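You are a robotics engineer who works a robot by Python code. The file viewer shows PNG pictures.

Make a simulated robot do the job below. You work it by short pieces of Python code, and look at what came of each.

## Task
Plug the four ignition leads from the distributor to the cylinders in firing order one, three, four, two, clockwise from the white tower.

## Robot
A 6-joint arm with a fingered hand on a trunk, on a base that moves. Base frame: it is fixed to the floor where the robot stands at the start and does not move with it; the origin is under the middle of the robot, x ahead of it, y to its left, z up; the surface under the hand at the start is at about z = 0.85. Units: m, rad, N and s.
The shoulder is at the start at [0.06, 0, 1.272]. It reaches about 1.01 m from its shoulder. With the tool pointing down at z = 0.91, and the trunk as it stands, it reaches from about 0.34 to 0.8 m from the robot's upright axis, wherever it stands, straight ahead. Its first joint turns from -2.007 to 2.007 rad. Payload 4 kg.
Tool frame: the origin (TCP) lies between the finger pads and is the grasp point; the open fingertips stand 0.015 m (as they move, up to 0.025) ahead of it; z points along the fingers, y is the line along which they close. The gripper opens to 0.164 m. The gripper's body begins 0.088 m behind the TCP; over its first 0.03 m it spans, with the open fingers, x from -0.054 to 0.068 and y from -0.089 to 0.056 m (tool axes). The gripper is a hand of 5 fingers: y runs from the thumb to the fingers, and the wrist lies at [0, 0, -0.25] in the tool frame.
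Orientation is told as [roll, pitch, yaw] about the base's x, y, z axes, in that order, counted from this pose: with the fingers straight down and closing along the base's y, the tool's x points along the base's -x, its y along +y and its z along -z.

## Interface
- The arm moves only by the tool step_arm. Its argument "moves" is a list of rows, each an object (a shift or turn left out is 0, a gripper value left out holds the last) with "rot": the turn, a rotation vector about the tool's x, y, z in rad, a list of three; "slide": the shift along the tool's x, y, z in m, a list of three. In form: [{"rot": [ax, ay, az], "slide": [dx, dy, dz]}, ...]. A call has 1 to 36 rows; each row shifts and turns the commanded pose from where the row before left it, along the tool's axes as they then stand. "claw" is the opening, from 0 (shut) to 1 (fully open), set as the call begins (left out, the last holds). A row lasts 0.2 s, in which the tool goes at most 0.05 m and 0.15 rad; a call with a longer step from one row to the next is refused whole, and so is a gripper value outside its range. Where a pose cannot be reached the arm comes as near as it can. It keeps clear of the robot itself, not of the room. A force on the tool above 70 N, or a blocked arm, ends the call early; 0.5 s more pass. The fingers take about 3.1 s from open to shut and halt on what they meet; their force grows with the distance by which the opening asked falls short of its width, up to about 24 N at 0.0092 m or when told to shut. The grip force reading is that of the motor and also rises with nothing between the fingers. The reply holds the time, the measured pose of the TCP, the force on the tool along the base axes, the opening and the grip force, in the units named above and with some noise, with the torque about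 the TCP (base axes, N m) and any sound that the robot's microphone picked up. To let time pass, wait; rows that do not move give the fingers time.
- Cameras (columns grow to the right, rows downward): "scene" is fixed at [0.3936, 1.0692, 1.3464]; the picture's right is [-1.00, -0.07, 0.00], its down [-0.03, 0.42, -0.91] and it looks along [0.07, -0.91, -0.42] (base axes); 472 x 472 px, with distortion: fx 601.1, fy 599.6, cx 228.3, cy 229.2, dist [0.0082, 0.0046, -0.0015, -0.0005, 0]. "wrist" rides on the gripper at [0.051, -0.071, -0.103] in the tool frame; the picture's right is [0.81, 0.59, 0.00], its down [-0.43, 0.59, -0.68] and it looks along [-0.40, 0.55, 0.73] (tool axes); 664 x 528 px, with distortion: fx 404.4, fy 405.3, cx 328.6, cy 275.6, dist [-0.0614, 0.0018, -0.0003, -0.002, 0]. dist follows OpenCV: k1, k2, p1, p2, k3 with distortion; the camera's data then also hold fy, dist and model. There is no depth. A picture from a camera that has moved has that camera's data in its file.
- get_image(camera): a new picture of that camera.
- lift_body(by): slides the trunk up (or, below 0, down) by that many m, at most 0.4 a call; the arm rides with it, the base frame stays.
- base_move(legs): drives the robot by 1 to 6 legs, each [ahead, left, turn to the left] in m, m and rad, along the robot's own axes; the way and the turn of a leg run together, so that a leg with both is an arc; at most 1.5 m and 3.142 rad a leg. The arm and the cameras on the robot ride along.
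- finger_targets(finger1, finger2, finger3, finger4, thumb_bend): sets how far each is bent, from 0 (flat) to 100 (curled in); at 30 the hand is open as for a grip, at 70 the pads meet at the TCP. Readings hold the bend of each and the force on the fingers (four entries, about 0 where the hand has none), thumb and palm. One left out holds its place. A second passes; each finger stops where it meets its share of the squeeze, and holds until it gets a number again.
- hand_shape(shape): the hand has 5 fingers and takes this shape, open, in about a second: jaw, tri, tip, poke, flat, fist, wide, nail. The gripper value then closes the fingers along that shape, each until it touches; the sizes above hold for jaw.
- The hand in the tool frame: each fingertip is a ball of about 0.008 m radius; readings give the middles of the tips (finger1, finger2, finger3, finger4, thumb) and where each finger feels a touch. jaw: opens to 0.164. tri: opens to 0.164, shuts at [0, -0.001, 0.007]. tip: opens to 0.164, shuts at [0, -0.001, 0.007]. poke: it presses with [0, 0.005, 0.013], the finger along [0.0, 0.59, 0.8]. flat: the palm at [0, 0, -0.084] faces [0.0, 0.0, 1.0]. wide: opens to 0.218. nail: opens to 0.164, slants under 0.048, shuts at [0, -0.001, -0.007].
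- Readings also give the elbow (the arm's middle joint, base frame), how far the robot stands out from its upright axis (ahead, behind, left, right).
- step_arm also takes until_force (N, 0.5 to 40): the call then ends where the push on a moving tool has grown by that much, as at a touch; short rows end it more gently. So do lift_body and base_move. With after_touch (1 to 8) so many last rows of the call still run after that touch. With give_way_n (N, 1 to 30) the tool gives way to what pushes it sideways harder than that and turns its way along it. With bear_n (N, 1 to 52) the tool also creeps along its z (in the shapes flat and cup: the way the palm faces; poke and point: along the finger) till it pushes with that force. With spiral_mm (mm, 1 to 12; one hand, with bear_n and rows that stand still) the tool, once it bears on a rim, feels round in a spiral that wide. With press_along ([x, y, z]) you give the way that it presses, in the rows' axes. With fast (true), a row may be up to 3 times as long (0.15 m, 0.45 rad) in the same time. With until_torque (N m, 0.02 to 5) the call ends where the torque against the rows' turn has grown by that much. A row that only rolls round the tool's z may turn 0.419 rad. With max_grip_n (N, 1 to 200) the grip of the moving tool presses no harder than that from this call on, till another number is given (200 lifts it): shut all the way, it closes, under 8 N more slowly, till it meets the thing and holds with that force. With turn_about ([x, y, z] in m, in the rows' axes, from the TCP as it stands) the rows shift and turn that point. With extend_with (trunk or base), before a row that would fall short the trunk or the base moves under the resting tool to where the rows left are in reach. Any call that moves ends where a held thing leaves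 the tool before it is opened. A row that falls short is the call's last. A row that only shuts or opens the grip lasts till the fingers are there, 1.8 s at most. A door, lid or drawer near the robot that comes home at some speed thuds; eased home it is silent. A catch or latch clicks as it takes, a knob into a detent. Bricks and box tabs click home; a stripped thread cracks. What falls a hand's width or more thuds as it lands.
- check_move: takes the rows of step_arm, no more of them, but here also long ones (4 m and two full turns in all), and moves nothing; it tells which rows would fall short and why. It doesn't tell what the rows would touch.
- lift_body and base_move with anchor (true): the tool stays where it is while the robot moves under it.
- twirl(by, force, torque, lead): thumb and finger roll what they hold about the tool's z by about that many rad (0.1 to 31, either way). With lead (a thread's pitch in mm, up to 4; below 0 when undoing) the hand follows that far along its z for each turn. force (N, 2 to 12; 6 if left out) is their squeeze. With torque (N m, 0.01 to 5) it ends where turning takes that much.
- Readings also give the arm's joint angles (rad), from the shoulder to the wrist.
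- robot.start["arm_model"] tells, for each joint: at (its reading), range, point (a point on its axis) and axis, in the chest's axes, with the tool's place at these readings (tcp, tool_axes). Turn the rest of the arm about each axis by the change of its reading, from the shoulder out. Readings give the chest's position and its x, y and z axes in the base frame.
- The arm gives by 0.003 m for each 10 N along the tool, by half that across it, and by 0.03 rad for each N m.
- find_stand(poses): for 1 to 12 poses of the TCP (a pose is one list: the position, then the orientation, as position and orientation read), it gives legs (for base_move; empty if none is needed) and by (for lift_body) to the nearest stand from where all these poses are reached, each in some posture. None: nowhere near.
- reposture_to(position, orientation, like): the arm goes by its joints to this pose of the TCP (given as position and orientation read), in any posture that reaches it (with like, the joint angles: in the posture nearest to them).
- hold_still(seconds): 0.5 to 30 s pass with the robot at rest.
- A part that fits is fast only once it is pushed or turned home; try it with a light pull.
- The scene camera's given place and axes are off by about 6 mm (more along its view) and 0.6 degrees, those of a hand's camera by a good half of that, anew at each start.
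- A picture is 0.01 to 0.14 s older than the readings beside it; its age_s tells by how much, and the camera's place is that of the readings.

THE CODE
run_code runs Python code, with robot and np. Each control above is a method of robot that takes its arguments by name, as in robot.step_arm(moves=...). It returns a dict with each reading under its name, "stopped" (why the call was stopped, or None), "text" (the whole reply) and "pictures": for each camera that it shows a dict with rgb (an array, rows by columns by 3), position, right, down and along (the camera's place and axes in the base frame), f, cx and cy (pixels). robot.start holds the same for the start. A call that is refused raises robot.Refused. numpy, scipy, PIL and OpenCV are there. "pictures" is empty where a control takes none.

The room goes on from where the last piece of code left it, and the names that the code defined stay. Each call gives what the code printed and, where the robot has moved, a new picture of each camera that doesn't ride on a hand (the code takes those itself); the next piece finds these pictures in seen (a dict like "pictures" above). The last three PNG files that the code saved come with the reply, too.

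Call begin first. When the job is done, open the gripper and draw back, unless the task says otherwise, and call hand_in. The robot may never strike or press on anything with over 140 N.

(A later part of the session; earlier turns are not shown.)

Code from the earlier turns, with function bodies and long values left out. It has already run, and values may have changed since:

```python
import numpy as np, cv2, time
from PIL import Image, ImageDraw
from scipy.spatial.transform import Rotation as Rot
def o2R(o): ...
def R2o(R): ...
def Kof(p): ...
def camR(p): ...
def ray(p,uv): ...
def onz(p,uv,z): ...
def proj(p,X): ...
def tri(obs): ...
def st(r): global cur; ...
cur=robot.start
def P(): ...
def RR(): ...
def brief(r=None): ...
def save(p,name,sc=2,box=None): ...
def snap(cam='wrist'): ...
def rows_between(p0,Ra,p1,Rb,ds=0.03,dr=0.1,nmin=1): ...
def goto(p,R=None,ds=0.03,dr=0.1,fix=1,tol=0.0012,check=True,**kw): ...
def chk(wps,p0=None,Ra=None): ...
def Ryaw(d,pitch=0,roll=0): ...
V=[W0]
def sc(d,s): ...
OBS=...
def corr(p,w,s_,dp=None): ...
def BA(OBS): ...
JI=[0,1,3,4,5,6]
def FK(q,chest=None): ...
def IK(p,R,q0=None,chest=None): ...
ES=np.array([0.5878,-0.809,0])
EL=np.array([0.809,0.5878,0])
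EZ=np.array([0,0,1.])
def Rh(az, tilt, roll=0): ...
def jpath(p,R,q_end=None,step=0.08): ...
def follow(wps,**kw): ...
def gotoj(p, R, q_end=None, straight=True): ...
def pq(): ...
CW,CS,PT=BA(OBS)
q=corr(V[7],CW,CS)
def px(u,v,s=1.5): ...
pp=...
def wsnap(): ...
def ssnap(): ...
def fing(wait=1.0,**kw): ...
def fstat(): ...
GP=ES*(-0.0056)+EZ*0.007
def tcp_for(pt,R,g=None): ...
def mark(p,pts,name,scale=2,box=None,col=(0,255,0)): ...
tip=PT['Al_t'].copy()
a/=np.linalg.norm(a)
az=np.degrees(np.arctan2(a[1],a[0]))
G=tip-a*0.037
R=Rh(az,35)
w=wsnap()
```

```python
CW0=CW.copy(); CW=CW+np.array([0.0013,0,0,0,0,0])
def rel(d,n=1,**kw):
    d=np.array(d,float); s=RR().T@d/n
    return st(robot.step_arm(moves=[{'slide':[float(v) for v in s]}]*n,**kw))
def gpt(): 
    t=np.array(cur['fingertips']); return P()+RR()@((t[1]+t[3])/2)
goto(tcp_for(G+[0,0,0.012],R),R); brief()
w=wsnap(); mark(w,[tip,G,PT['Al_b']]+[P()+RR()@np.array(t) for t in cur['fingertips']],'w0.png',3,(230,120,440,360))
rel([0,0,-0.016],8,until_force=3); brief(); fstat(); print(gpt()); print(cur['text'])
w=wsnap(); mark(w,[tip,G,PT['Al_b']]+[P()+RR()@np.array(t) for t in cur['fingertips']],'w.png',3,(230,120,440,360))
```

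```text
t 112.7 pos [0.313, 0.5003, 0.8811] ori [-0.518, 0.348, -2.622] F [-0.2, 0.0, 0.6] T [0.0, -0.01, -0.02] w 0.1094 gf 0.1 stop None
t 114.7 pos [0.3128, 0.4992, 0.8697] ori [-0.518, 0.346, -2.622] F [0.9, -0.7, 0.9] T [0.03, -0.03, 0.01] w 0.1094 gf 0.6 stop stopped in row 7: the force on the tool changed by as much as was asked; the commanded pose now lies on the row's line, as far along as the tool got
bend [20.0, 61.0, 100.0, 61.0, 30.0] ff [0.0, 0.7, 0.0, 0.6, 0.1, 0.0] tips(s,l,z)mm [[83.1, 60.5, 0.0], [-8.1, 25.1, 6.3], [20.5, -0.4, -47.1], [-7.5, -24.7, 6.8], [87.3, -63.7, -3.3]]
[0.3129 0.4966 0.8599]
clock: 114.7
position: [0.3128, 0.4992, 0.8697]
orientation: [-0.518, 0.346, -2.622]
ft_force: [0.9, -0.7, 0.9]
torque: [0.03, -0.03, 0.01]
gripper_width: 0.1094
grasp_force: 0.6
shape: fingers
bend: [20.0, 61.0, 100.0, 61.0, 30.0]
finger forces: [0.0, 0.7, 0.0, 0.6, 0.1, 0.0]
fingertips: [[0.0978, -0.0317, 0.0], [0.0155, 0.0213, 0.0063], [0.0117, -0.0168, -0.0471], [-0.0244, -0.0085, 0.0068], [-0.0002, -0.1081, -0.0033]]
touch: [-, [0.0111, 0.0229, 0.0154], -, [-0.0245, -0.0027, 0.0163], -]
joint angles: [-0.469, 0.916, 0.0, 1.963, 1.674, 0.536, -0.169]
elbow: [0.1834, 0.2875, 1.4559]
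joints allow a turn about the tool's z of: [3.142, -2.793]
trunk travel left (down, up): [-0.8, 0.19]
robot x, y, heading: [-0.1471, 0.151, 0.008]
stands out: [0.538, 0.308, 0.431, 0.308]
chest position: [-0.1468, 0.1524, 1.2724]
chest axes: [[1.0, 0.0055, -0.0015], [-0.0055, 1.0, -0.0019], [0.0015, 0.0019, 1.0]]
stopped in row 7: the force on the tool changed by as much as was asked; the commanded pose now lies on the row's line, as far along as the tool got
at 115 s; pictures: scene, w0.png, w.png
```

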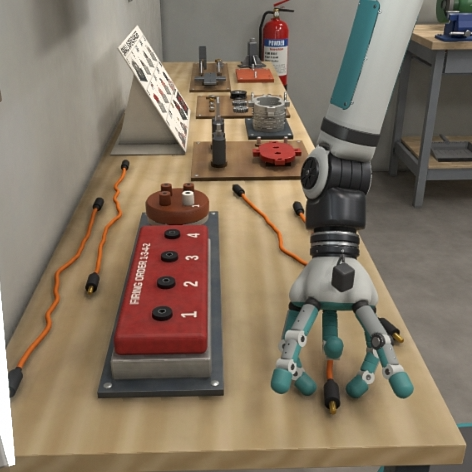

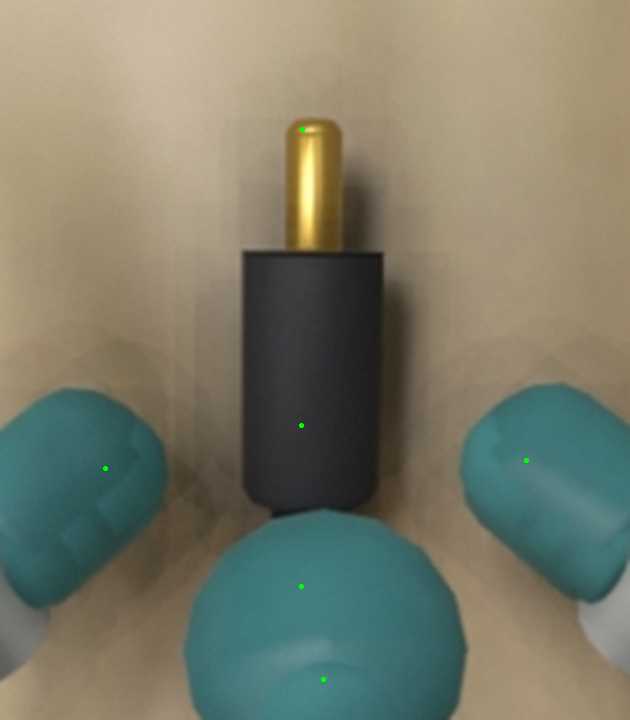

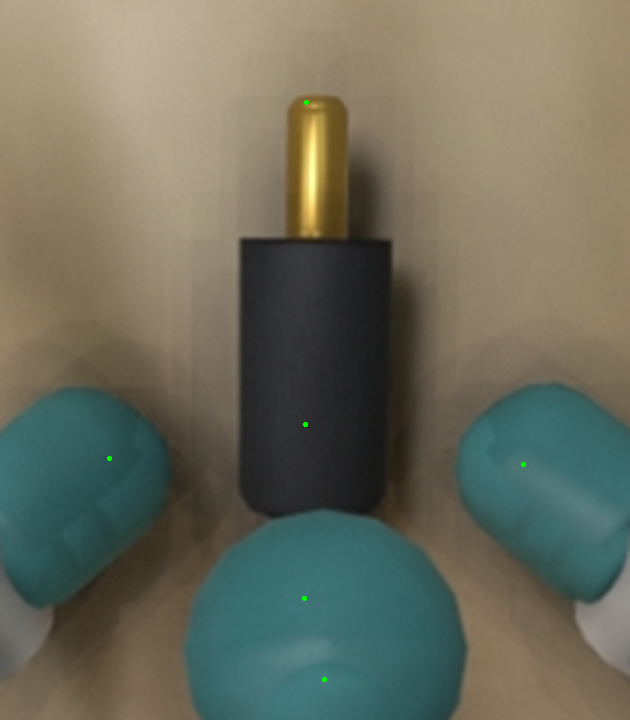

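```python
rel(a*0.003+np.array([0,0,0.0002])); 
fing(finger2=75,finger4=75,wait=1.5); brief(); fstat(); print([l for l in cur['text'].split('\n') if l.startswith('touch')])
w=wsnap(); i1=mark(w,[P()+RR()@np.array(t) for t in cur['fingertips']],None,3,(230,120,440,360))
rel([0,0,0.03],5); brief(); fstat(); print([l for l in cur['text'].split('\n') if l.startswith('touch')])
w=wsnap(); i2=mark(w,[P()+RR()@np.array(t) for t in cur['fingertips']],None,3,(230,120,440,360))
def side(ims,name):
    H=max(i.height for i in ims);o=Image.new('RGB',(sum(i.width for i in ims),H));x=0
    for i in ims:o.paste(i,(x,0));x+=i.width
    o.save(name)
side([i1,i2],'w.png')
```

```text
t 118.3 pos [0.3135, 0.5026, 0.8708] ori [-0.518, 0.346, -2.622] F [0.1, 0.6, -0.1] T [-0.02, -0.01, -0.01] w 0.1094 gf 6.6 stop None
bend [20.0, 68.0, 100.0, 65.0, 30.0] ff [0.0, 6.0, 0.0, 6.0, 0.1, 0.0] tips(s,l,z)mm [[83.1, 60.5, 0.0], [-2.3, 11.1, 6.0], [20.5, -0.4, -47.1], [-3.5, -16.4, 7.2], [87.3, -63.7, -3.3]]
['touch: [-, [0.0035, 0.0049, 0.0066], -, [-0.0108, -0.0049, 0.007], -]']
t 119.7 pos [0.3135, 0.5033, 0.8992] ori [-0.518, 0.346, -2.622] F [0.4, -1.0, -0.6] T [0.05, 0.0, 0.03] w 0.1094 gf 6.2 stop None
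bend [20.0, 68.0, 100.0, 65.0, 30.0] ff [0.1, 5.9, 0.0, 6.0, 0.0, 0.0] tips(s,l,z)mm [[83.1, 60.5, 0.0], [-2.3, 11.1, 6.0], [20.5, -0.4, -47.1], [-3.5, -16.4, 7.2], [87.3, -63.7, -3.3]]
['touch: [-, [0.0029, 0.0046, 0.007], -, [-0.0115, -0.0032, 0.0074], -]']
at 120 s; pictures: scene, w.png
```

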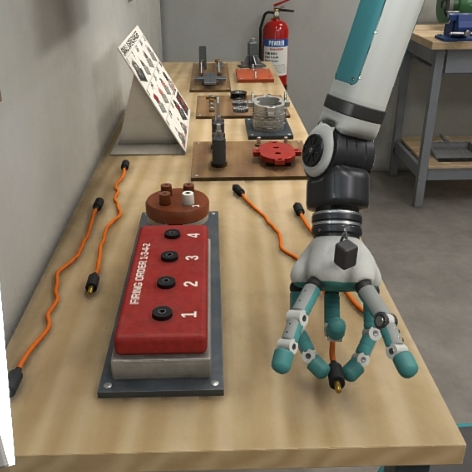

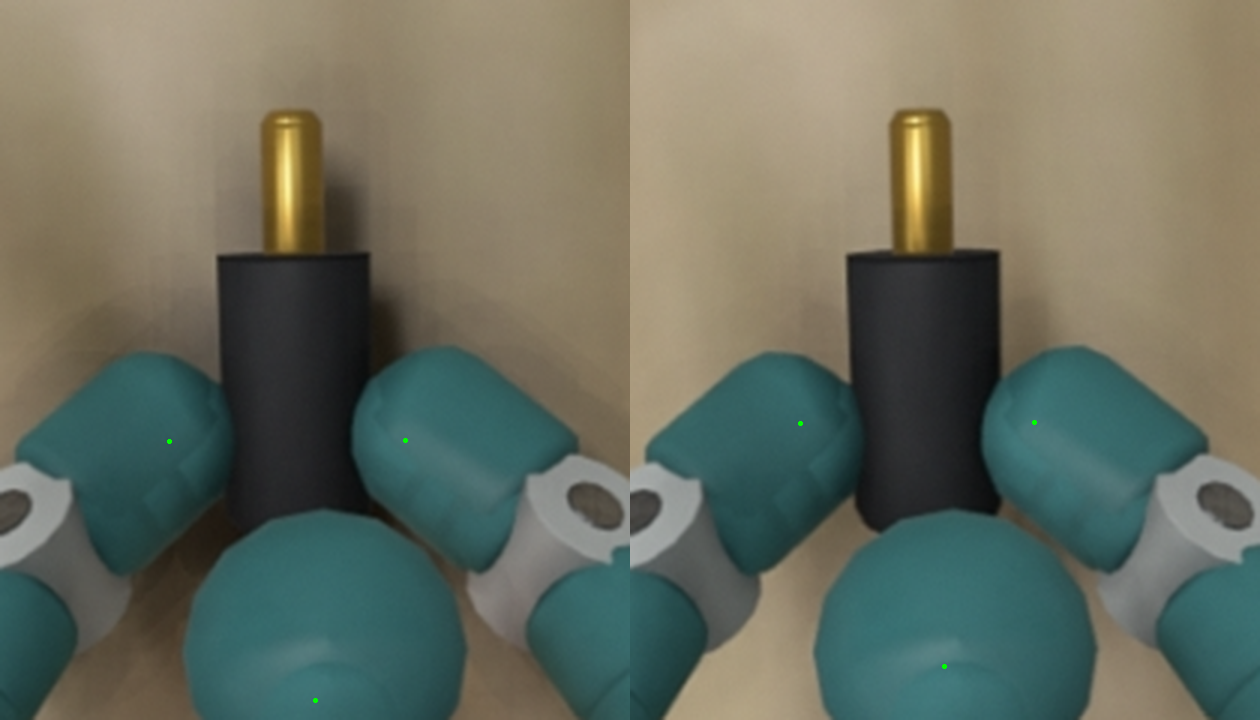

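```python
def touch(): print([l for l in cur['text'].split('\n') if l.startswith('touch') or 'sound' in l.lower() or 'click' in l.lower() or 'thud' in l.lower()])
goto(P()+[0.02,-0.04,0.13],RR()); brief(); fstat()
w=wsnap(); i1=mark(w,[],None,3,(230,120,440,360))
Ri=Rh(185.8,-55)
Pi=tcp_for(PT['c1']+[-0.05,0,0.10],Ri)
q1,wp=jpath(Pi,Ri,[-0.61,0.91,0,1.78,1.0,-0.55,-1.13]); print(q1)
A_t=np.cos(np.radians(35))*ES+np.sin(np.radians(35))*EZ
for p_,R_ in wp[::4]: print(p_,R_@A_t,R_[:,2])
side([i1],'w.png')
```

```text
t 122.3 pos [0.3335, 0.4646, 1.0294] ori [-0.518, 0.348, -2.622] F [-0.3, -0.2, -0.6] T [0.02, 0.02, 0.01] w 0.109 gf 6.1 stop None
bend [20.0, 69.0, 100.0, 65.0, 30.0] ff [0.0, 5.9, 0.0, 6.0, 0.0, 0.0] tips(s,l,z)mm [[83.1, 60.5, 0.0], [-2.3, 11.1, 6.0], [20.5, -0.4, -47.1], [-3.5, -16.4, 7.2], [87.3, -63.7, -3.3]]
[-0.6625  0.6618  0.      2.0834  0.8122 -0.6504 -0.9764]
[0.3317 0.4642 1.0315] [0.0165 0.9999 0.003 ] [ 0.0119  0.5759 -0.8174]
[0.3589 0.4463 0.9962] [-0.196   0.9482 -0.2499] [ 0.1715  0.4035 -0.8987]
[0.3909 0.4324 0.9811] [-0.3184  0.773  -0.5486] [ 0.358   0.2512 -0.8993]
[0.4233 0.4278 0.9859] [-0.3004  0.4919 -0.8172] [ 0.5541  0.1416 -0.8203]
[0.4507 0.4356 1.0086] [-0.1311  0.1611 -0.9782] [ 0.7366  0.0877 -0.6706]
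at 123 s; pictures: scene, w.png
```

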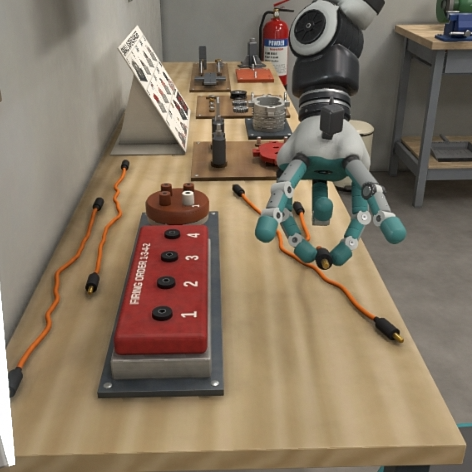

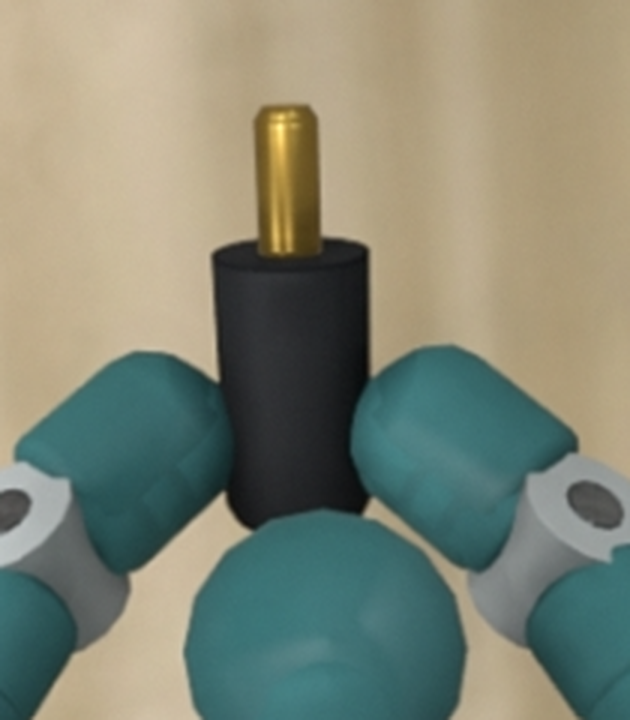

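```python
ims=[]
for b in (58,63,66):
    fing(finger1=b,thumb_bend=b,wait=1.5 if b==58 else 0.5); fstat(); touch()
    w=wsnap(); ims.append(mark(w,[],None,2.5,(230,120,440,360)))
side(ims,'w.png')
s=ssnap(); mark(s,[],'s.png',4,(240,160,420,320))
```

```text
bend [44.0, 69.0, 100.0, 65.0, 57.0] ff [0.0, 5.9, 0.0, 6.0, 0.0, 0.0] tips(s,l,z)mm [[46.8, 33.9, 13.4], [-2.3, 11.1, 6.0], [20.5, -0.4, -47.1], [-3.5, -16.4, 7.2], [30.9, -21.7, 8.6]]
['touch: [-, [0.003, 0.005, 0.0071], -, [-0.0111, -0.0043, 0.007], -]']
bend [63.0, 68.0, 100.0, 65.0, 63.0] ff [0.0, 7.0, 0.0, 5.7, 1.7, 0.0] tips(s,l,z)mm [[19.0, 13.6, 7.0], [-2.8, 11.8, 5.7], [20.5, -0.4, -47.1], [-3.5, -16.4, 7.2], [16.1, -11.6, 6.5]]
['touch: [-, [0.0032, 0.006, 0.0071], -, [-0.0112, -0.003, 0.0073], [0.0032, -0.0148, 0.0097]]']
bend [66.0, 67.0, 100.0, 66.0, 67.0] ff [0.7, 7.5, 0.0, 4.5, 4.0, 0.1] tips(s,l,z)mm [[13.5, 10.2, 7.4], [-3.5, 12.3, 6.3], [20.5, -0.4, -47.1], [-5.0, -14.8, 7.8], [10.5, -8.1, 7.5]]
['touch: [[0.0112, -0.0054, 0.012], [0.0029, 0.0075, 0.0085], -, [-0.0097, -0.0025, 0.0089], [0.0019, -0.0104, 0.0116]]']
at 131 s; pictures: scene, w.png, s.png
```

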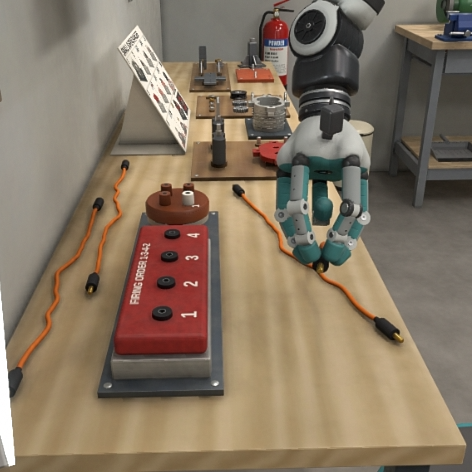

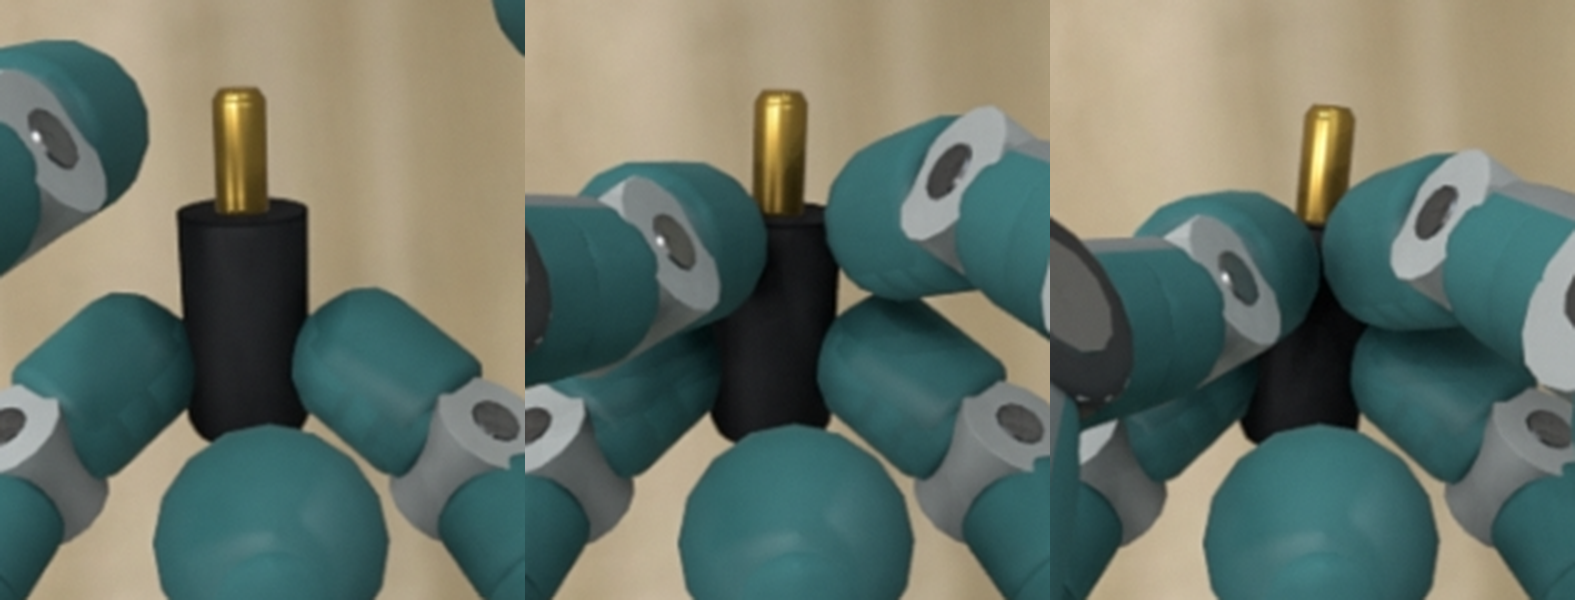

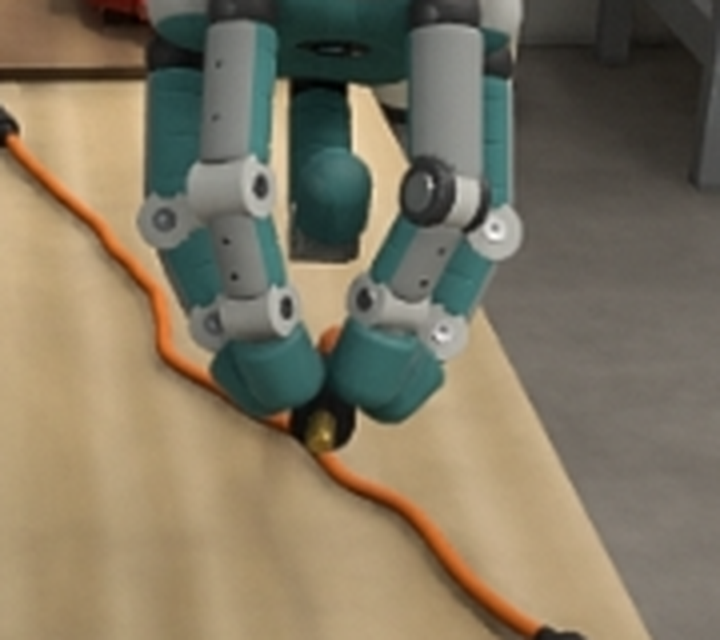

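```python
Ri=Rh(185.8,-50)
Pi=tcp_for(PT['c1']+[-0.05,0,0.10],Ri)
gotoj(Pi,Ri,[-0.61,0.91,0,1.78,1.0,-0.55,-1.13]); brief(); pq(); fstat(); touch()
def both(pts=[],wbox=(230,120,440,360),half=45,name='w.png',ws=3):
    w=wsnap(); s=ssnap(); c=proj(s,gpt()-[0,0,0.02])[0].astype(int)
    sb=(c[0]-half,c[1]-half,c[0]+half,c[1]+half)
    side([mark(w,pts,None,ws,wbox),mark(s,pts,None,360/half,sb)],name)
    w['box']=wbox;w['sc']=ws;s['box']=sb;s['sc']=360/half;s['off']=int((wbox[2]-wbox[0])*ws);w['off']=0
    return w,s
def upx(p,u,v): return (np.array([u-p['off'],v],float)+.5)/p['sc']-.5+np.array(p['box'][:2])
w,s=both()
```

```text
STOPPED stopped in row 25: the held thing left the tool; the commanded pose is now the measured one
t 135.9 pos [0.4091, 0.4525, 1.0292] ori [0.514, 0.159, -1.461] F [-0.5, -0.7, 0.2] T [0.01, 0.04, 0.04] w 0.004 gf 0.1 stop stopped in row 25: the held thing left the tool; the commanded pose is now the measured one
q [-0.579, 0.496, 0.0, 2.07, -1.126, 0.11, 1.614]
bend [66.0, 72.0, 100.0, 71.0, 66.0] ff [0.1, 0.1, 0.1, 0.1, 0.1, 0.1] tips(s,l,z)mm [[12.5, 8.9, 7.5], [-1.8, 4.4, 3.4], [20.5, -0.4, -47.1], [-4.0, -8.2, 4.6], [13.4, -8.9, 6.8]]
['heard: thud']
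at 136 s; pictures: scene, w.png
```

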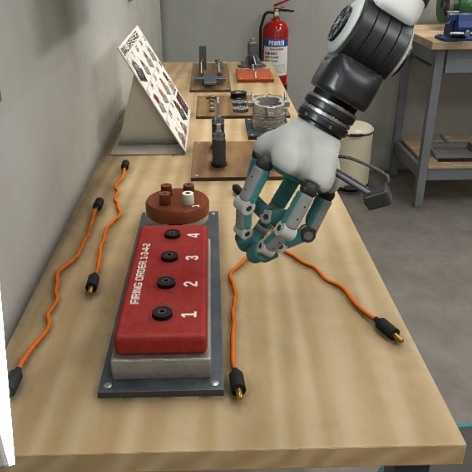

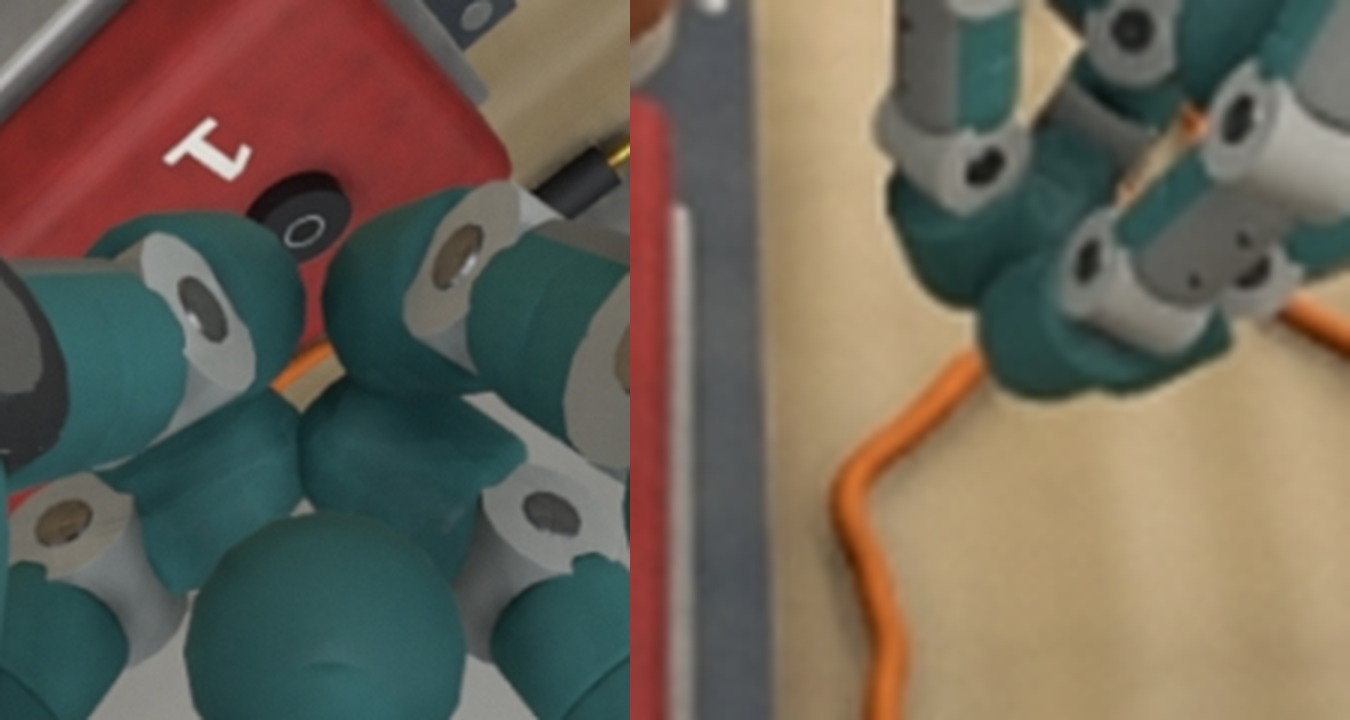

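```python
goto(P()+[0,0,0.06],RR())
fing(finger1=20,thumb_bend=20,finger2=55,finger4=55,wait=1.5)
Rv=Rh(-90,30); pv=np.array([0.36,0.0,1.08])
q1,e=IK(pv,Rv,[0.08,0.93,0,2.02,-1.42,0.71,-0.93]); print(q1,e)
gotoj([0.38,0.25,1.12],Rh(180,0),[-0.2,0.4,0,1.9,0,0.8,0.5]); brief(); pq()
gotoj(pv,Rv,q1); brief(); pq()
w=wsnap(); mark(w,[],'w.png',1.5)
```

```text
[ 0.0646  0.3748  0.      2.0864 -0.7619  0.8064 -1.6837] 2.4905407722401973e-08
t 145.6 pos [0.3806, 0.2507, 1.1197] ori [-0.003, -0.005, -0.946] F [1.2, 1.2, 0.4] T [0.01, -0.03, 0.01] w 0.1081 gf 0.0 stop None
q [-0.206, 0.3, 0.0, 1.96, -0.003, 0.881, -0.412]
t 150.8 pos [0.3611, 0.0003, 1.08] ori [-0.437, 0.295, 0.561] F [-0.4, 0.7, -0.5] T [-0.02, -0.01, 0.0] w 0.1081 gf 0.0 stop None
q [0.063, 0.368, 0.0, 2.089, -0.757, 0.808, -1.684]
at 151 s; pictures: scene, w.png
```

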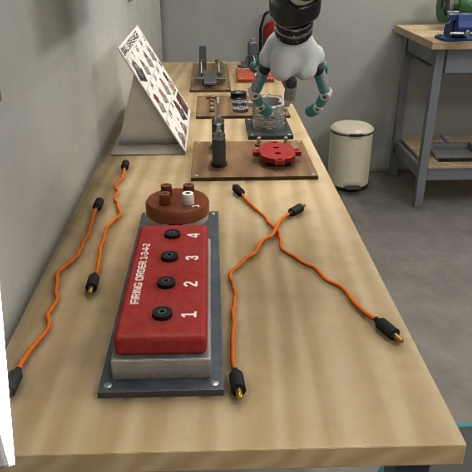

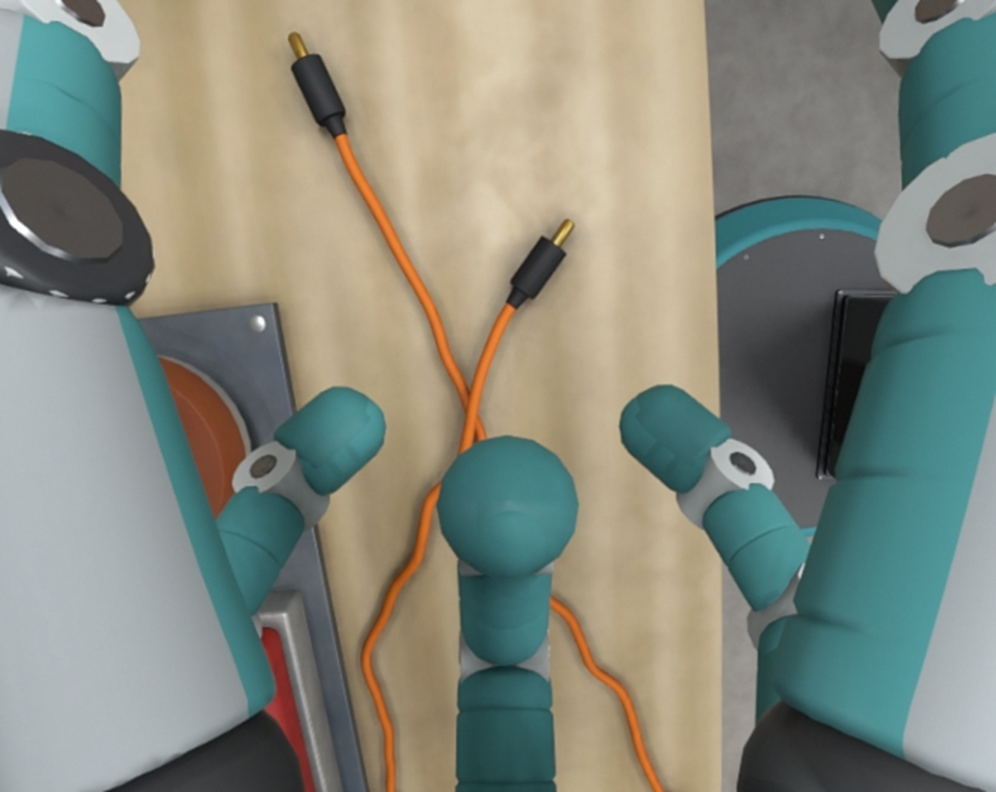

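```python
ZP=0.8587
def masks(rgb):
    hsv=cv2.cvtColor(cv2.GaussianBlur(rgb,(0,0),0.7),cv2.COLOR_RGB2HSV).astype(int);H,S,Vv=hsv[...,0],hsv[...,1],hsv[...,2]
    dark=(Vv<85)&(S<70)|(Vv<35)
    gold=(H>=17)&(H<=30)&(S>135)&(Vv>50)
    return dark,gold
def findplug(w,approx,z=ZP,rad=0.035):
    # body centre and pin direction of a plug lying on the plane z, near approx
    n=int(rad*2/0.00025);xs=approx[0]+(np.arange(n)-n/2)*0.00025;ys=approx[1]+(np.arange(n)-n/2)*0.00025
    XX,YY=np.meshgrid(xs,ys);uv=proj(w,np.c_[XX.ravel(),YY.ravel(),np.full(n*n,z)]).reshape(n,n,2).astype(np.float32)
    im=cv2.remap(w['rgb'],uv[...,0],uv[...,1],cv2.INTER_LINEAR,borderValue=(255,255,255))
    dark,gold=masks(im)
    dark=cv2.morphologyEx(cv2.morphologyEx(dark.astype(np.uint8),cv2.MORPH_CLOSE,np.ones((7,7))),cv2.MORPH_OPEN,cv2.getStructuringElement(cv2.MORPH_ELLIPSE,(21,21)))
    k,lab,stt,cen=cv2.connectedComponentsWithStats(dark)
    i=1+np.argmax(stt[1:,4]); B=np.c_[XX[lab==i],YY[lab==i]]
    g=cv2.morphologyEx(cv2.morphologyEx(gold.astype(np.uint8),cv2.MORPH_CLOSE,np.ones((11,11))),cv2.MORPH_OPEN,np.ones((9,9)))
    k,lab2,stt2,cen2=cv2.connectedComponentsWithStats(g); j=1+np.argmax(stt2[1:,4]); Gd=np.c_[XX[lab2==j],YY[lab2==j]]
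    a=Gd.mean(0)-B.mean(0);a/=np.linalg.norm(a); l=np.array([-a[1],a[0]])
    tipd=np.percentile(Gd@a,99.5); lat=B.mean(0)@l
    tip=np.r_[a*tipd+l*lat,z]
    print('plug tip',tip,'az',round(np.degrees(np.arctan2(a[1],a[0])),1),'width',round(np.ptp(B@l)*1000,1),'pin',round(np.ptp(Gd@a)*1000,1),round(np.ptp(Gd@l)*1000,1),'front',round((tipd-np.percentile(B@a,99.5))*1000,1))
    return tip,np.r_[a,0]
def azof(a): return np.degrees(np.arctan2(a[1],a[0]))
def avgpose(n=4):
    ps=[];os_=[]
    for i in range(n):
        r=st(robot.hold_still(seconds=0.5));ps.append(r['position']);os_.append(o2R(r['orientation']))
    cur['position']=list(np.round(np.mean(ps,0),5)); cur['orientation']=list(np.round(R2o(Rot.from_matrix(np.array(os_)).mean().as_matrix()),4))
    return np.std(ps,0)
GP=ES*(-0.0057)+EZ*0.0072   # capsule centres of fingers 2 and 4 at contact
def hover_plug(tip,a,tilt=35,back=0.039,h=0.04,roll=0):
    R=Rh(azof(a),tilt,roll);G=tip-a*back
    return gotoj(tcp_for(G+[0,0,h],R),R)
tip=onz(w,px(570,222),ZP);b=onz(w,px(513,305),ZP);a=(tip-b)/np.linalg.norm(tip-b);print(tip,azof(a))
fing(finger2=61,finger4=61,wait=0)
hover_plug(tip,a);brief();pq();print(avgpose())
w=wsnap();tip,a=findplug(w,tip-a*0.025);mark(w,[tip,tip-a*0.039],'w.png',3,(230,120,440,360))
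```

```text
[ 0.3183 -0.0581  0.8587] -124.77986456093875
t 154.5 pos [0.3407, -0.0273, 0.906] ori [-0.514, 0.338, -0.07] F [0.5, -0.2, 0.3] T [0.01, 0.02, 0.0] w 0.1081 gf 0.1 stop None
q [0.126, 0.904, 0.0, 1.785, -0.703, 0.894, -1.138]
[0. 0. 0.]
plug tip [ 0.3189 -0.058   0.8587] az -125.6 width 17.7 pin 15.3 6.3 front 16.0
at 157 s; pictures: scene, w.png
```

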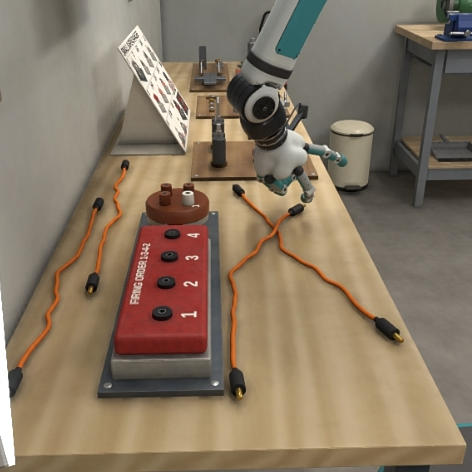

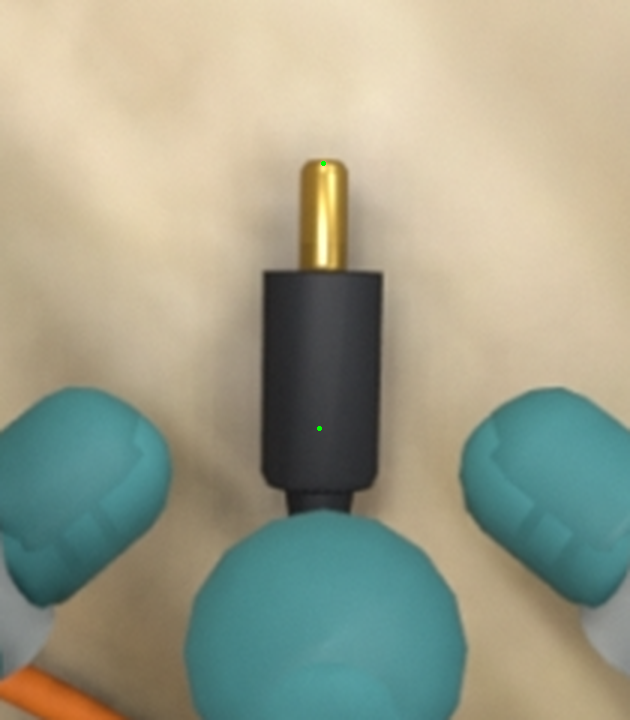

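```python
def caps():
    t=np.array(cur['fingertips']); c=(t[1]+t[3])/2+ES*(-0.0013)+EZ*0.0005
    return P()+RR()@c
def descend_pinch(tip,a,tilt=35,back=0.039,roll=0,press=3):
    R=Rh(azof(a),tilt,roll);G=tip-a*back
    goto(tcp_for(G+[0,0,0.008],R),R,ds=0.01,tol=0.0008)
    fing(finger2=63.5,finger4=63.5,wait=0)
    r=rel([0,0,-0.012],12,until_force=2); brief(); fstat(); print('caps',caps())
    fing(finger2=65.5,finger4=65.5,wait=0); fstat()
    r=rel([0,0,-0.003],6,until_force=press); brief(); fstat(); print('caps',caps())
    fing(finger2=75,finger4=75,wait=1.0); brief(); fstat(); touch(); print('caps',caps())
descend_pinch(tip,a)
w=wsnap(); i1=mark(w,[],None,3,(230,120,440,360))
rel([0,0,0.015],5); brief(); fstat(); touch()
w=wsnap(); i2=mark(w,[],None,3,(230,120,440,360)); side([i1,i2],'w.png')
```

```text
t 161.3 pos [0.3407, -0.027, 0.8689] ori [-0.517, 0.351, -0.091] F [-0.1, -0.6, 2.7] T [-0.03, -0.01, -0.02] w 0.1081 gf 1.1 stop stopped in row 9: the force on the tool changed by as much as was asked; the commanded pose now lies on the row's line, as far along as the tool got
bend [20.0, 63.0, 100.0, 63.0, 31.0] ff [0.0, 0.2, 0.1, 2.1, 0.0, 0.0] tips(s,l,z)mm [[82.8, 60.1, -0.2], [-6.8, 20.9, 7.5], [20.5, -0.4, -47.1], [-8.0, -21.7, 6.2], [87.9, -62.9, -3.2]]
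caps [ 0.3427 -0.0249  0.8579]
bend [20.0, 65.0, 100.0, 65.0, 31.0] ff [0.0, 0.0, 0.0, 0.1, 0.0, 0.1] tips(s,l,z)mm [[82.8, 60.1, -0.2], [-4.1, 16.3, 7.1], [20.5, -0.4, -47.1], [-5.8, -17.0, 6.9], [87.9, -62.9, -3.2]]
t 164.1 pos [0.3416, -0.0264, 0.8681] ori [-0.517, 0.351, -0.089] F [0.6, 0.1, 5.3] T [-0.03, 0.03, 0.04] w 0.1081 gf 2.8 stop stopped in row 6: the force on the tool changed by as much as was asked; the commanded pose now lies on the row's line, as far along as the tool got
bend [20.0, 65.0, 100.0, 65.0, 31.0] ff [0.0, 3.2, 0.0, 2.1, 0.0, 0.1] tips(s,l,z)mm [[82.8, 60.1, -0.2], [-5.9, 18.5, 7.2], [20.5, -0.4, -47.1], [-5.5, -15.9, 6.4], [87.9, -62.9, -3.2]]
caps [ 0.3414 -0.0244  0.8581]
t 166.0 pos [0.3419, -0.0263, 0.8689] ori [-0.513, 0.35, -0.09] F [0.6, 1.3, 1.6] T [0.05, 0.04, 0.0] w 0.1081 gf 5.2 stop None
bend [20.0, 66.0, 100.0, 67.0, 31.0] ff [0.0, 6.3, 0.0, 4.1, 0.0, 0.0] tips(s,l,z)mm [[82.8, 60.1, -0.2], [-3.4, 14.2, 6.5], [20.5, -0.4, -47.1], [-3.3, -12.8, 7.4], [86.6, -63.7, -3.5]]
['touch: [-, [0.0047, 0.0106, 0.0101], -, [-0.0079, -0.0021, 0.0085], -]']
caps [ 0.341  -0.0263  0.8601]
t 167.5 pos [0.3418, -0.0271, 0.8815] ori [-0.515, 0.349, -0.089] F [0.0, -1.0, -0.1] T [-0.01, -0.01, 0.01] w 0.1081 gf 3.8 stop None
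bend [20.0, 66.0, 100.0, 67.0, 31.0] ff [0.0, 3.5, 0.1, 3.5, 0.0, 0.1] tips(s,l,z)mm [[82.8, 60.1, -0.2], [-4.4, 15.6, 7.7], [20.5, -0.4, -47.1], [-3.3, -12.8, 7.4], [86.6, -63.7, -3.5]]
['touch: [-, [0.0051, 0.0096, 0.0066], -, [-0.008, -0.0018, 0.007], -]']
at 167 s; pictures: scene, w.png
```

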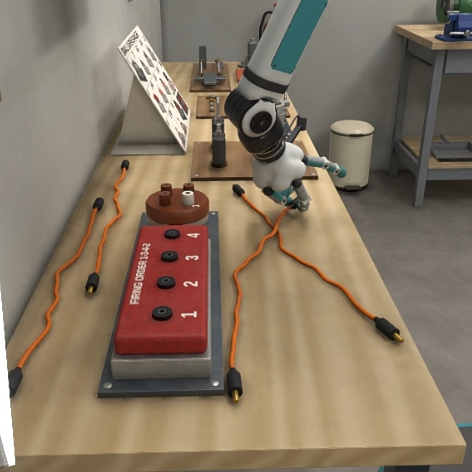

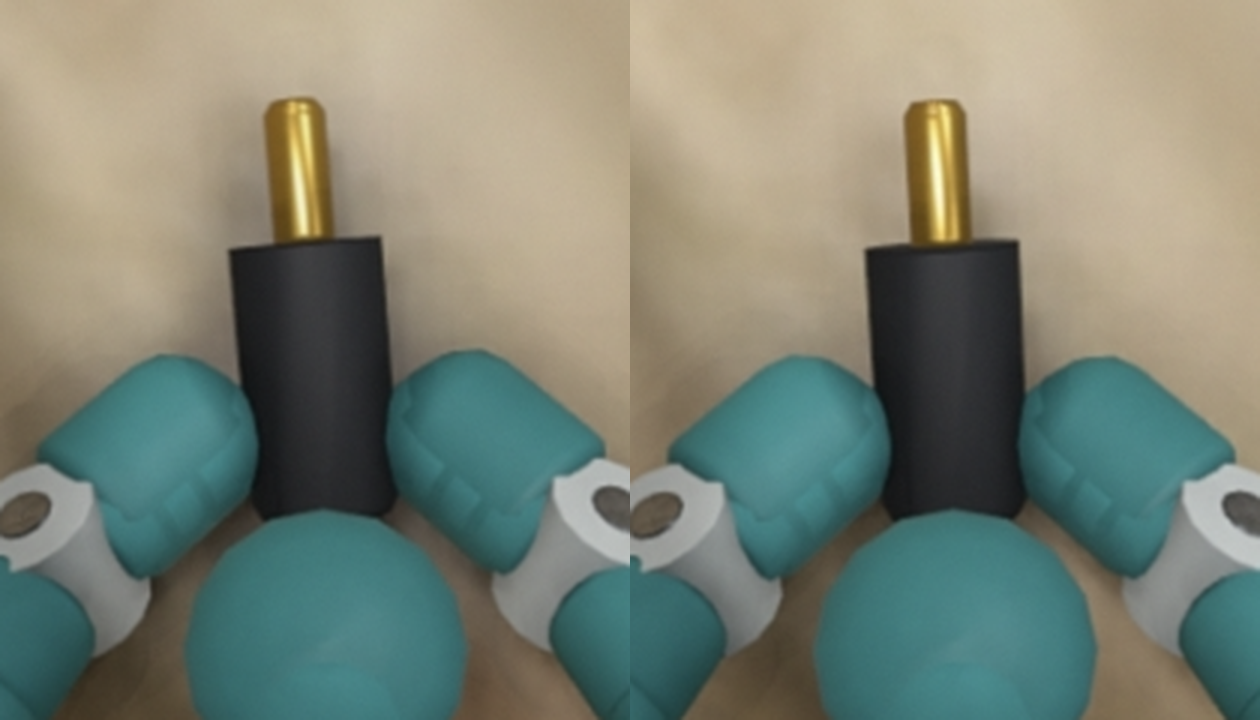

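```python
fing(finger2=80,finger4=80,wait=0.5); fstat(); touch()
st(robot.step_arm(moves=[{}],max_grip_n=200)); fstat()
fing(finger2=100,finger4=100,wait=0.5); fstat(); touch(); print(cur['grasp_force'])
ims=[]
fing(finger1=60,thumb_bend=60,wait=1.5); fstat()
for b in (64,65,66):
    fing(finger1=b,thumb_bend=b,wait=0.5); fstat(); touch()
    w=wsnap(); ims.append(mark(w,[],None,2.5,(230,120,440,360)))
side(ims,'w.png')
```

```text
bend [20.0, 66.0, 100.0, 68.0, 31.0] ff [0.0, 7.6, 0.1, 7.6, 0.0, 0.0] tips(s,l,z)mm [[82.8, 60.1, -0.2], [-2.3, 15.5, 6.9], [20.5, -0.4, -47.1], [-1.9, -13.0, 6.5], [86.6, -63.7, -3.5]]
['touch: [-, [0.0059, 0.0063, 0.007], -, [-0.0065, -0.0026, 0.0071], -]']
bend [20.0, 66.0, 100.0, 68.0, 31.0] ff [0.1, 7.6, 0.0, 7.6, 0.0, 0.0] tips(s,l,z)mm [[82.8, 60.1, -0.2], [-2.3, 15.5, 6.9], [20.5, -0.4, -47.1], [-1.9, -13.0, 6.5], [86.6, -63.7, -3.5]]
bend [20.0, 66.0, 100.0, 68.0, 31.0] ff [0.0, 7.9, 0.0, 7.9, 0.0, 0.1] tips(s,l,z)mm [[82.8, 60.1, -0.2], [-1.8, 15.4, 7.7], [20.5, -0.4, -47.1], [-0.3, -12.9, 5.4], [86.6, -63.7, -3.5]]
['touch: [-, [0.0065, 0.0065, 0.0073], -, [-0.0052, -0.003, 0.0057], -]']
8.0
bend [46.0, 66.0, 100.0, 68.0, 60.0] ff [0.1, 8.0, 0.0, 7.9, 0.0, 0.0] tips(s,l,z)mm [[45.0, 33.3, 12.1], [-1.8, 15.4, 7.7], [20.5, -0.4, -47.1], [-0.3, -12.9, 5.4], [25.3, -18.1, 7.7]]
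bend [61.0, 66.0, 100.0, 68.0, 65.0] ff [0.0, 8.5, 0.0, 7.3, 1.3, 0.0] tips(s,l,z)mm [[21.1, 15.7, 7.6], [-2.2, 15.8, 7.6], [20.5, -0.4, -47.1], [-0.9, -12.3, 6.6], [15.0, -11.0, 6.8]]
['touch: [-, [0.0068, 0.008, 0.007], -, [-0.0064, -0.0037, 0.0056], [0.0026, -0.0144, 0.0125]]']
bend [65.0, 66.0, 100.0, 68.0, 65.0] ff [2.5, 7.3, 0.1, 8.2, 1.4, 0.0] tips(s,l,z)mm [[14.3, 9.9, 7.1], [-2.2, 15.8, 7.6], [20.5, -0.4, -47.1], [-2.0, -12.0, 6.0], [14.8, -10.6, 6.2]]
['touch: [[0.0138, -0.0081, 0.0142], [0.0058, 0.0076, 0.0065], -, [-0.0069, -0.0028, 0.0067], [0.0033, -0.0153, 0.0135]]']
bend [66.0, 65.0, 100.0, 68.0, 66.0] ff [3.1, 7.7, 0.1, 8.1, 2.4, 0.1] tips(s,l,z)mm [[11.1, 10.1, 8.1], [-3.8, 15.0, 8.1], [20.5, -0.4, -47.1], [-4.0, -12.4, 5.9], [10.0, -8.0, 4.0]]
['touch: [[0.0103, -0.0056, 0.0127], [0.006, 0.009, 0.0076], -, [-0.0081, -0.0005, 0.0068], [0.0019, -0.0099, 0.0106]]']
at 178 s; pictures: scene, w.png
```

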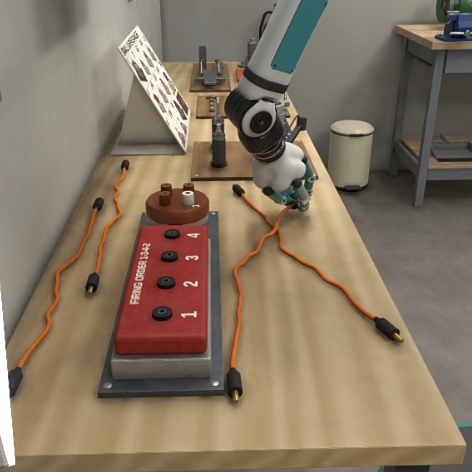

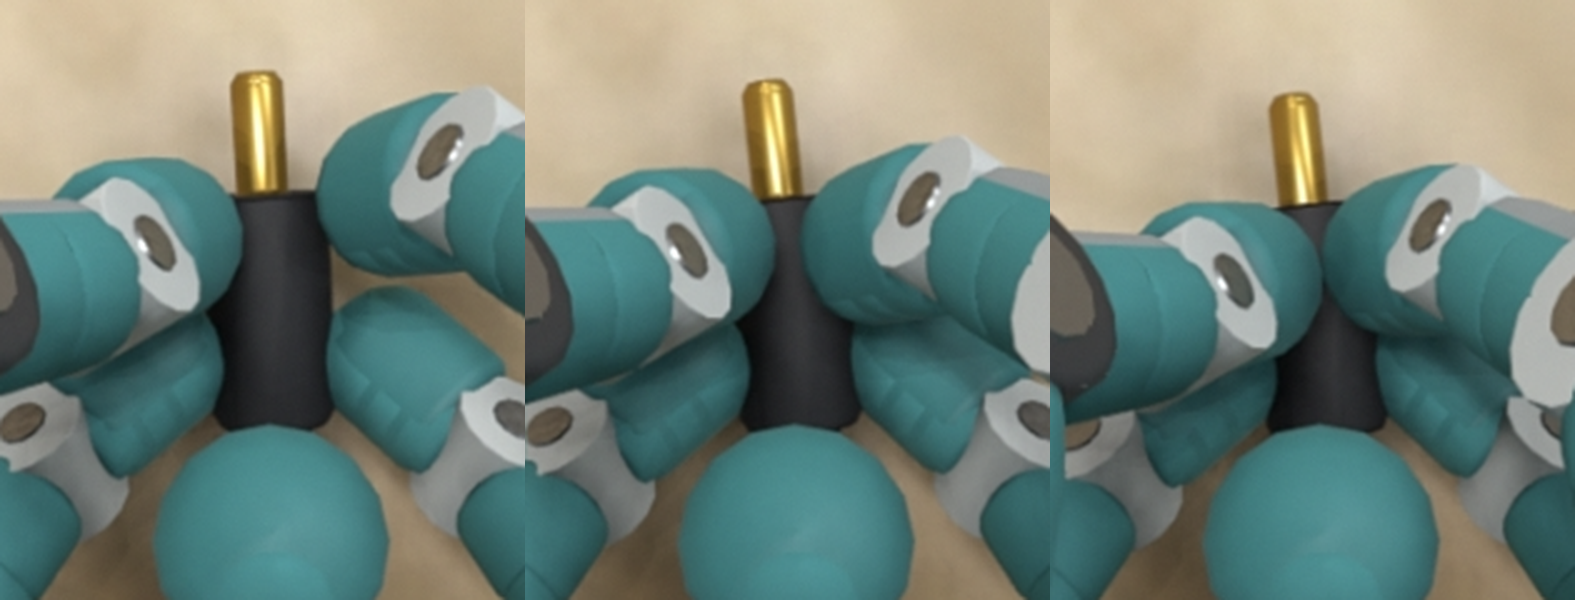

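```python
ims=[]
for i in range(3):
    st(robot.hold_still(seconds=5)); fstat(); touch()
    w=wsnap(); ims.append(mark(w,[],None,2.5,(230,120,440,360)))
side(ims,'w.png')
```

```text
bend [66.0, 65.0, 100.0, 68.0, 66.0] ff [3.1, 7.7, 0.0, 8.3, 2.4, 0.1] tips(s,l,z)mm [[11.1, 10.1, 8.1], [-3.8, 15.0, 8.1], [20.5, -0.4, -47.1], [-4.0, -12.4, 5.9], [10.0, -8.0, 4.0]]
['touch: [[0.0103, -0.0052, 0.013], [0.0053, 0.0092, 0.0072], -, [-0.0079, -0.0006, 0.0066], [0.0021, -0.0106, 0.011]]']
bend [66.0, 65.0, 100.0, 68.0, 66.0] ff [3.2, 7.7, 0.0, 8.2, 2.5, 0.1] tips(s,l,z)mm [[11.1, 10.1, 8.1], [-3.8, 15.0, 8.1], [20.5, -0.4, -47.1], [-4.0, -12.4, 5.9], [10.0, -8.0, 4.0]]
['touch: [[0.01, -0.0062, 0.0116], [0.0057, 0.0094, 0.0077], -, [-0.008, -0.0004, 0.007], [0.0019, -0.0106, 0.0105]]']
bend [66.0, 65.0, 100.0, 68.0, 66.0] ff [3.2, 7.8, 0.0, 8.3, 2.4, 0.0] tips(s,l,z)mm [[11.1, 10.1, 8.1], [-3.8, 15.0, 8.1], [20.5, -0.4, -47.1], [-4.0, -12.4, 5.9], [10.0, -8.0, 4.0]]
['touch: [[0.0092, -0.0061, 0.0121], [0.0052, 0.009, 0.0081], -, [-0.0085, -0.0008, 0.007], [0.0018, -0.0111, 0.0107]]']
at 193 s; pictures: scene, w.png
```

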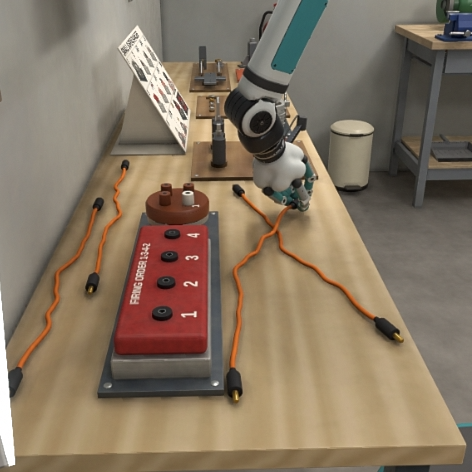

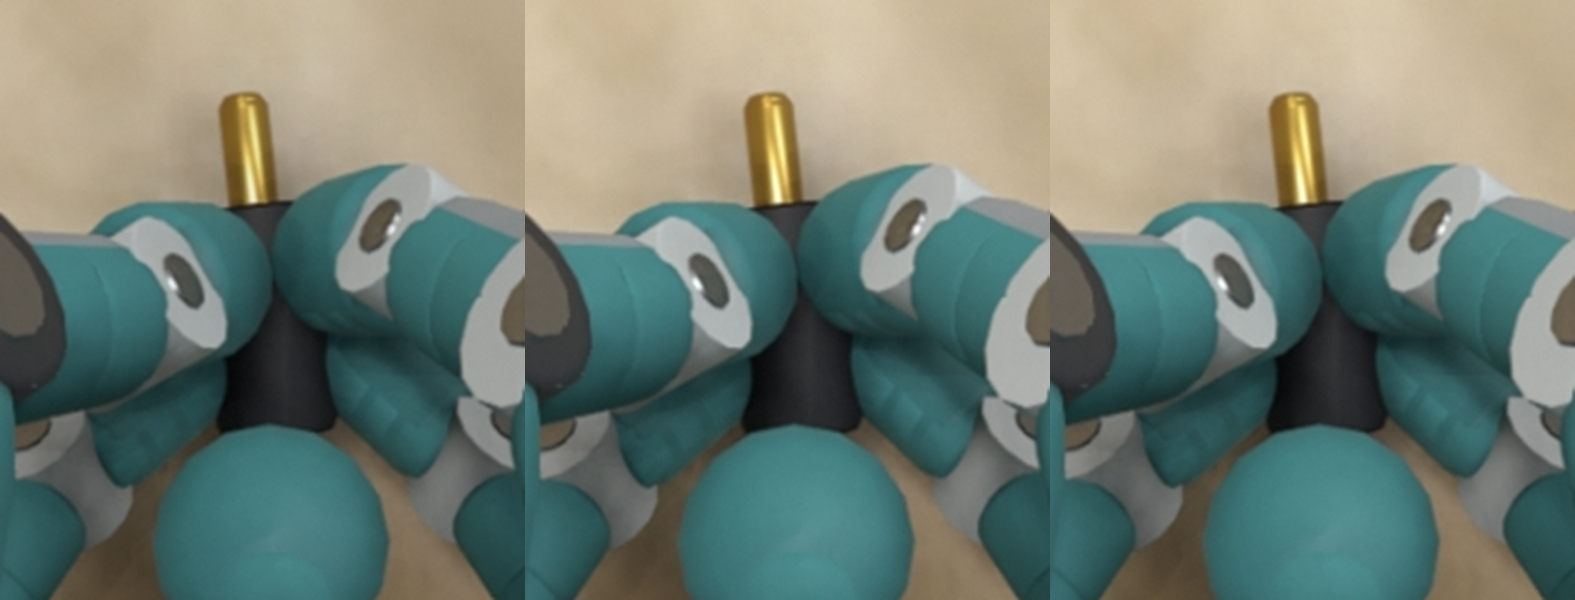

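```python
def fk_path(wps,q0=None):
    q=np.array(cur['joint angles'] if q0 is None else q0);out=[]
    for p_,R_ in wps:
        q,e=IK(np.array(p_),R_,q);out.append(np.r_[q[JI],e])
    return np.array(out)
def swing_wps(G0,az0,t0,G1,az1,t1,n=None,r0=0,r1=0):
    n=n or int(max(abs(az1-az0),abs(t1-t0))/4)+2
    o=[]
    for u in np.linspace(0,1,n+1)[1:]:
        R=Rh(az0+(az1-az0)*u,t0+(t1-t0)*u,r0+(r1-r0)*u);o.append((tcp_for(np.array(G0)+(np.array(G1)-np.array(G0))*u,R),R))
    return o
az0=azof(a);G0=caps()+[0,0,0.04]
wp=swing_wps(G0,az0,35,[0.42,-0.02,0.94],-130,-48)
print(fk_path(wp)[::3])
rel([0,0,0.04],5)
r=follow(wp); brief(); pq(); fstat(); touch()
w,s=both()
```

```text
[[ 0.1446  0.8451  1.8124 -0.643   0.8704 -1.1955  0.    ]
 [ 0.2221  0.7735  1.8644 -0.4962  0.7121 -1.3676  0.    ]
 [ 0.3072  0.7259  1.9018 -0.2596  0.5795 -1.6324  0.    ]
 [ 0.3964  0.7052  1.9233  0.0958  0.5017 -2.0173  0.    ]
 [ 0.485   0.7129  1.9277  0.5111  0.5096 -2.4613  0.    ]
 [ 0.5681  0.7486  1.9143  0.8527  0.6008 -2.829   0.    ]
 [ 0.6332  0.8115  1.8613  1.0241  0.7506 -3.002   0.0068]
 [ 0.6761  0.8964  1.7576  1.0705  0.925  -3.002   0.0252]]
t 200.0 pos [0.4108, -0.0305, 0.9424] ori [0.574, -0.338, -0.176] F [0.0, 1.3, 0.8] T [-0.09, 0.03, -0.01] w 0.0024 gf 11.0 stop None
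q [0.644, 0.824, 0.0, 1.841, 1.042, 0.785, -3.011]
bend [66.0, 65.0, 100.0, 68.0, 66.0] ff [2.8, 7.6, 0.1, 6.9, 3.3, 0.0] tips(s,l,z)mm [[11.1, 10.1, 8.1], [-3.6, 16.1, 7.7], [20.5, -0.4, -47.1], [-4.0, -12.4, 5.9], [10.0, -8.0, 4.0]]
['touch: [[0.01, -0.0048, 0.0126], [0.0053, 0.0096, 0.0074], -, [-0.0075, -0.0013, 0.0069], [0.0034, -0.0108, 0.012]]']
at 200 s; pictures: scene, w.png
```

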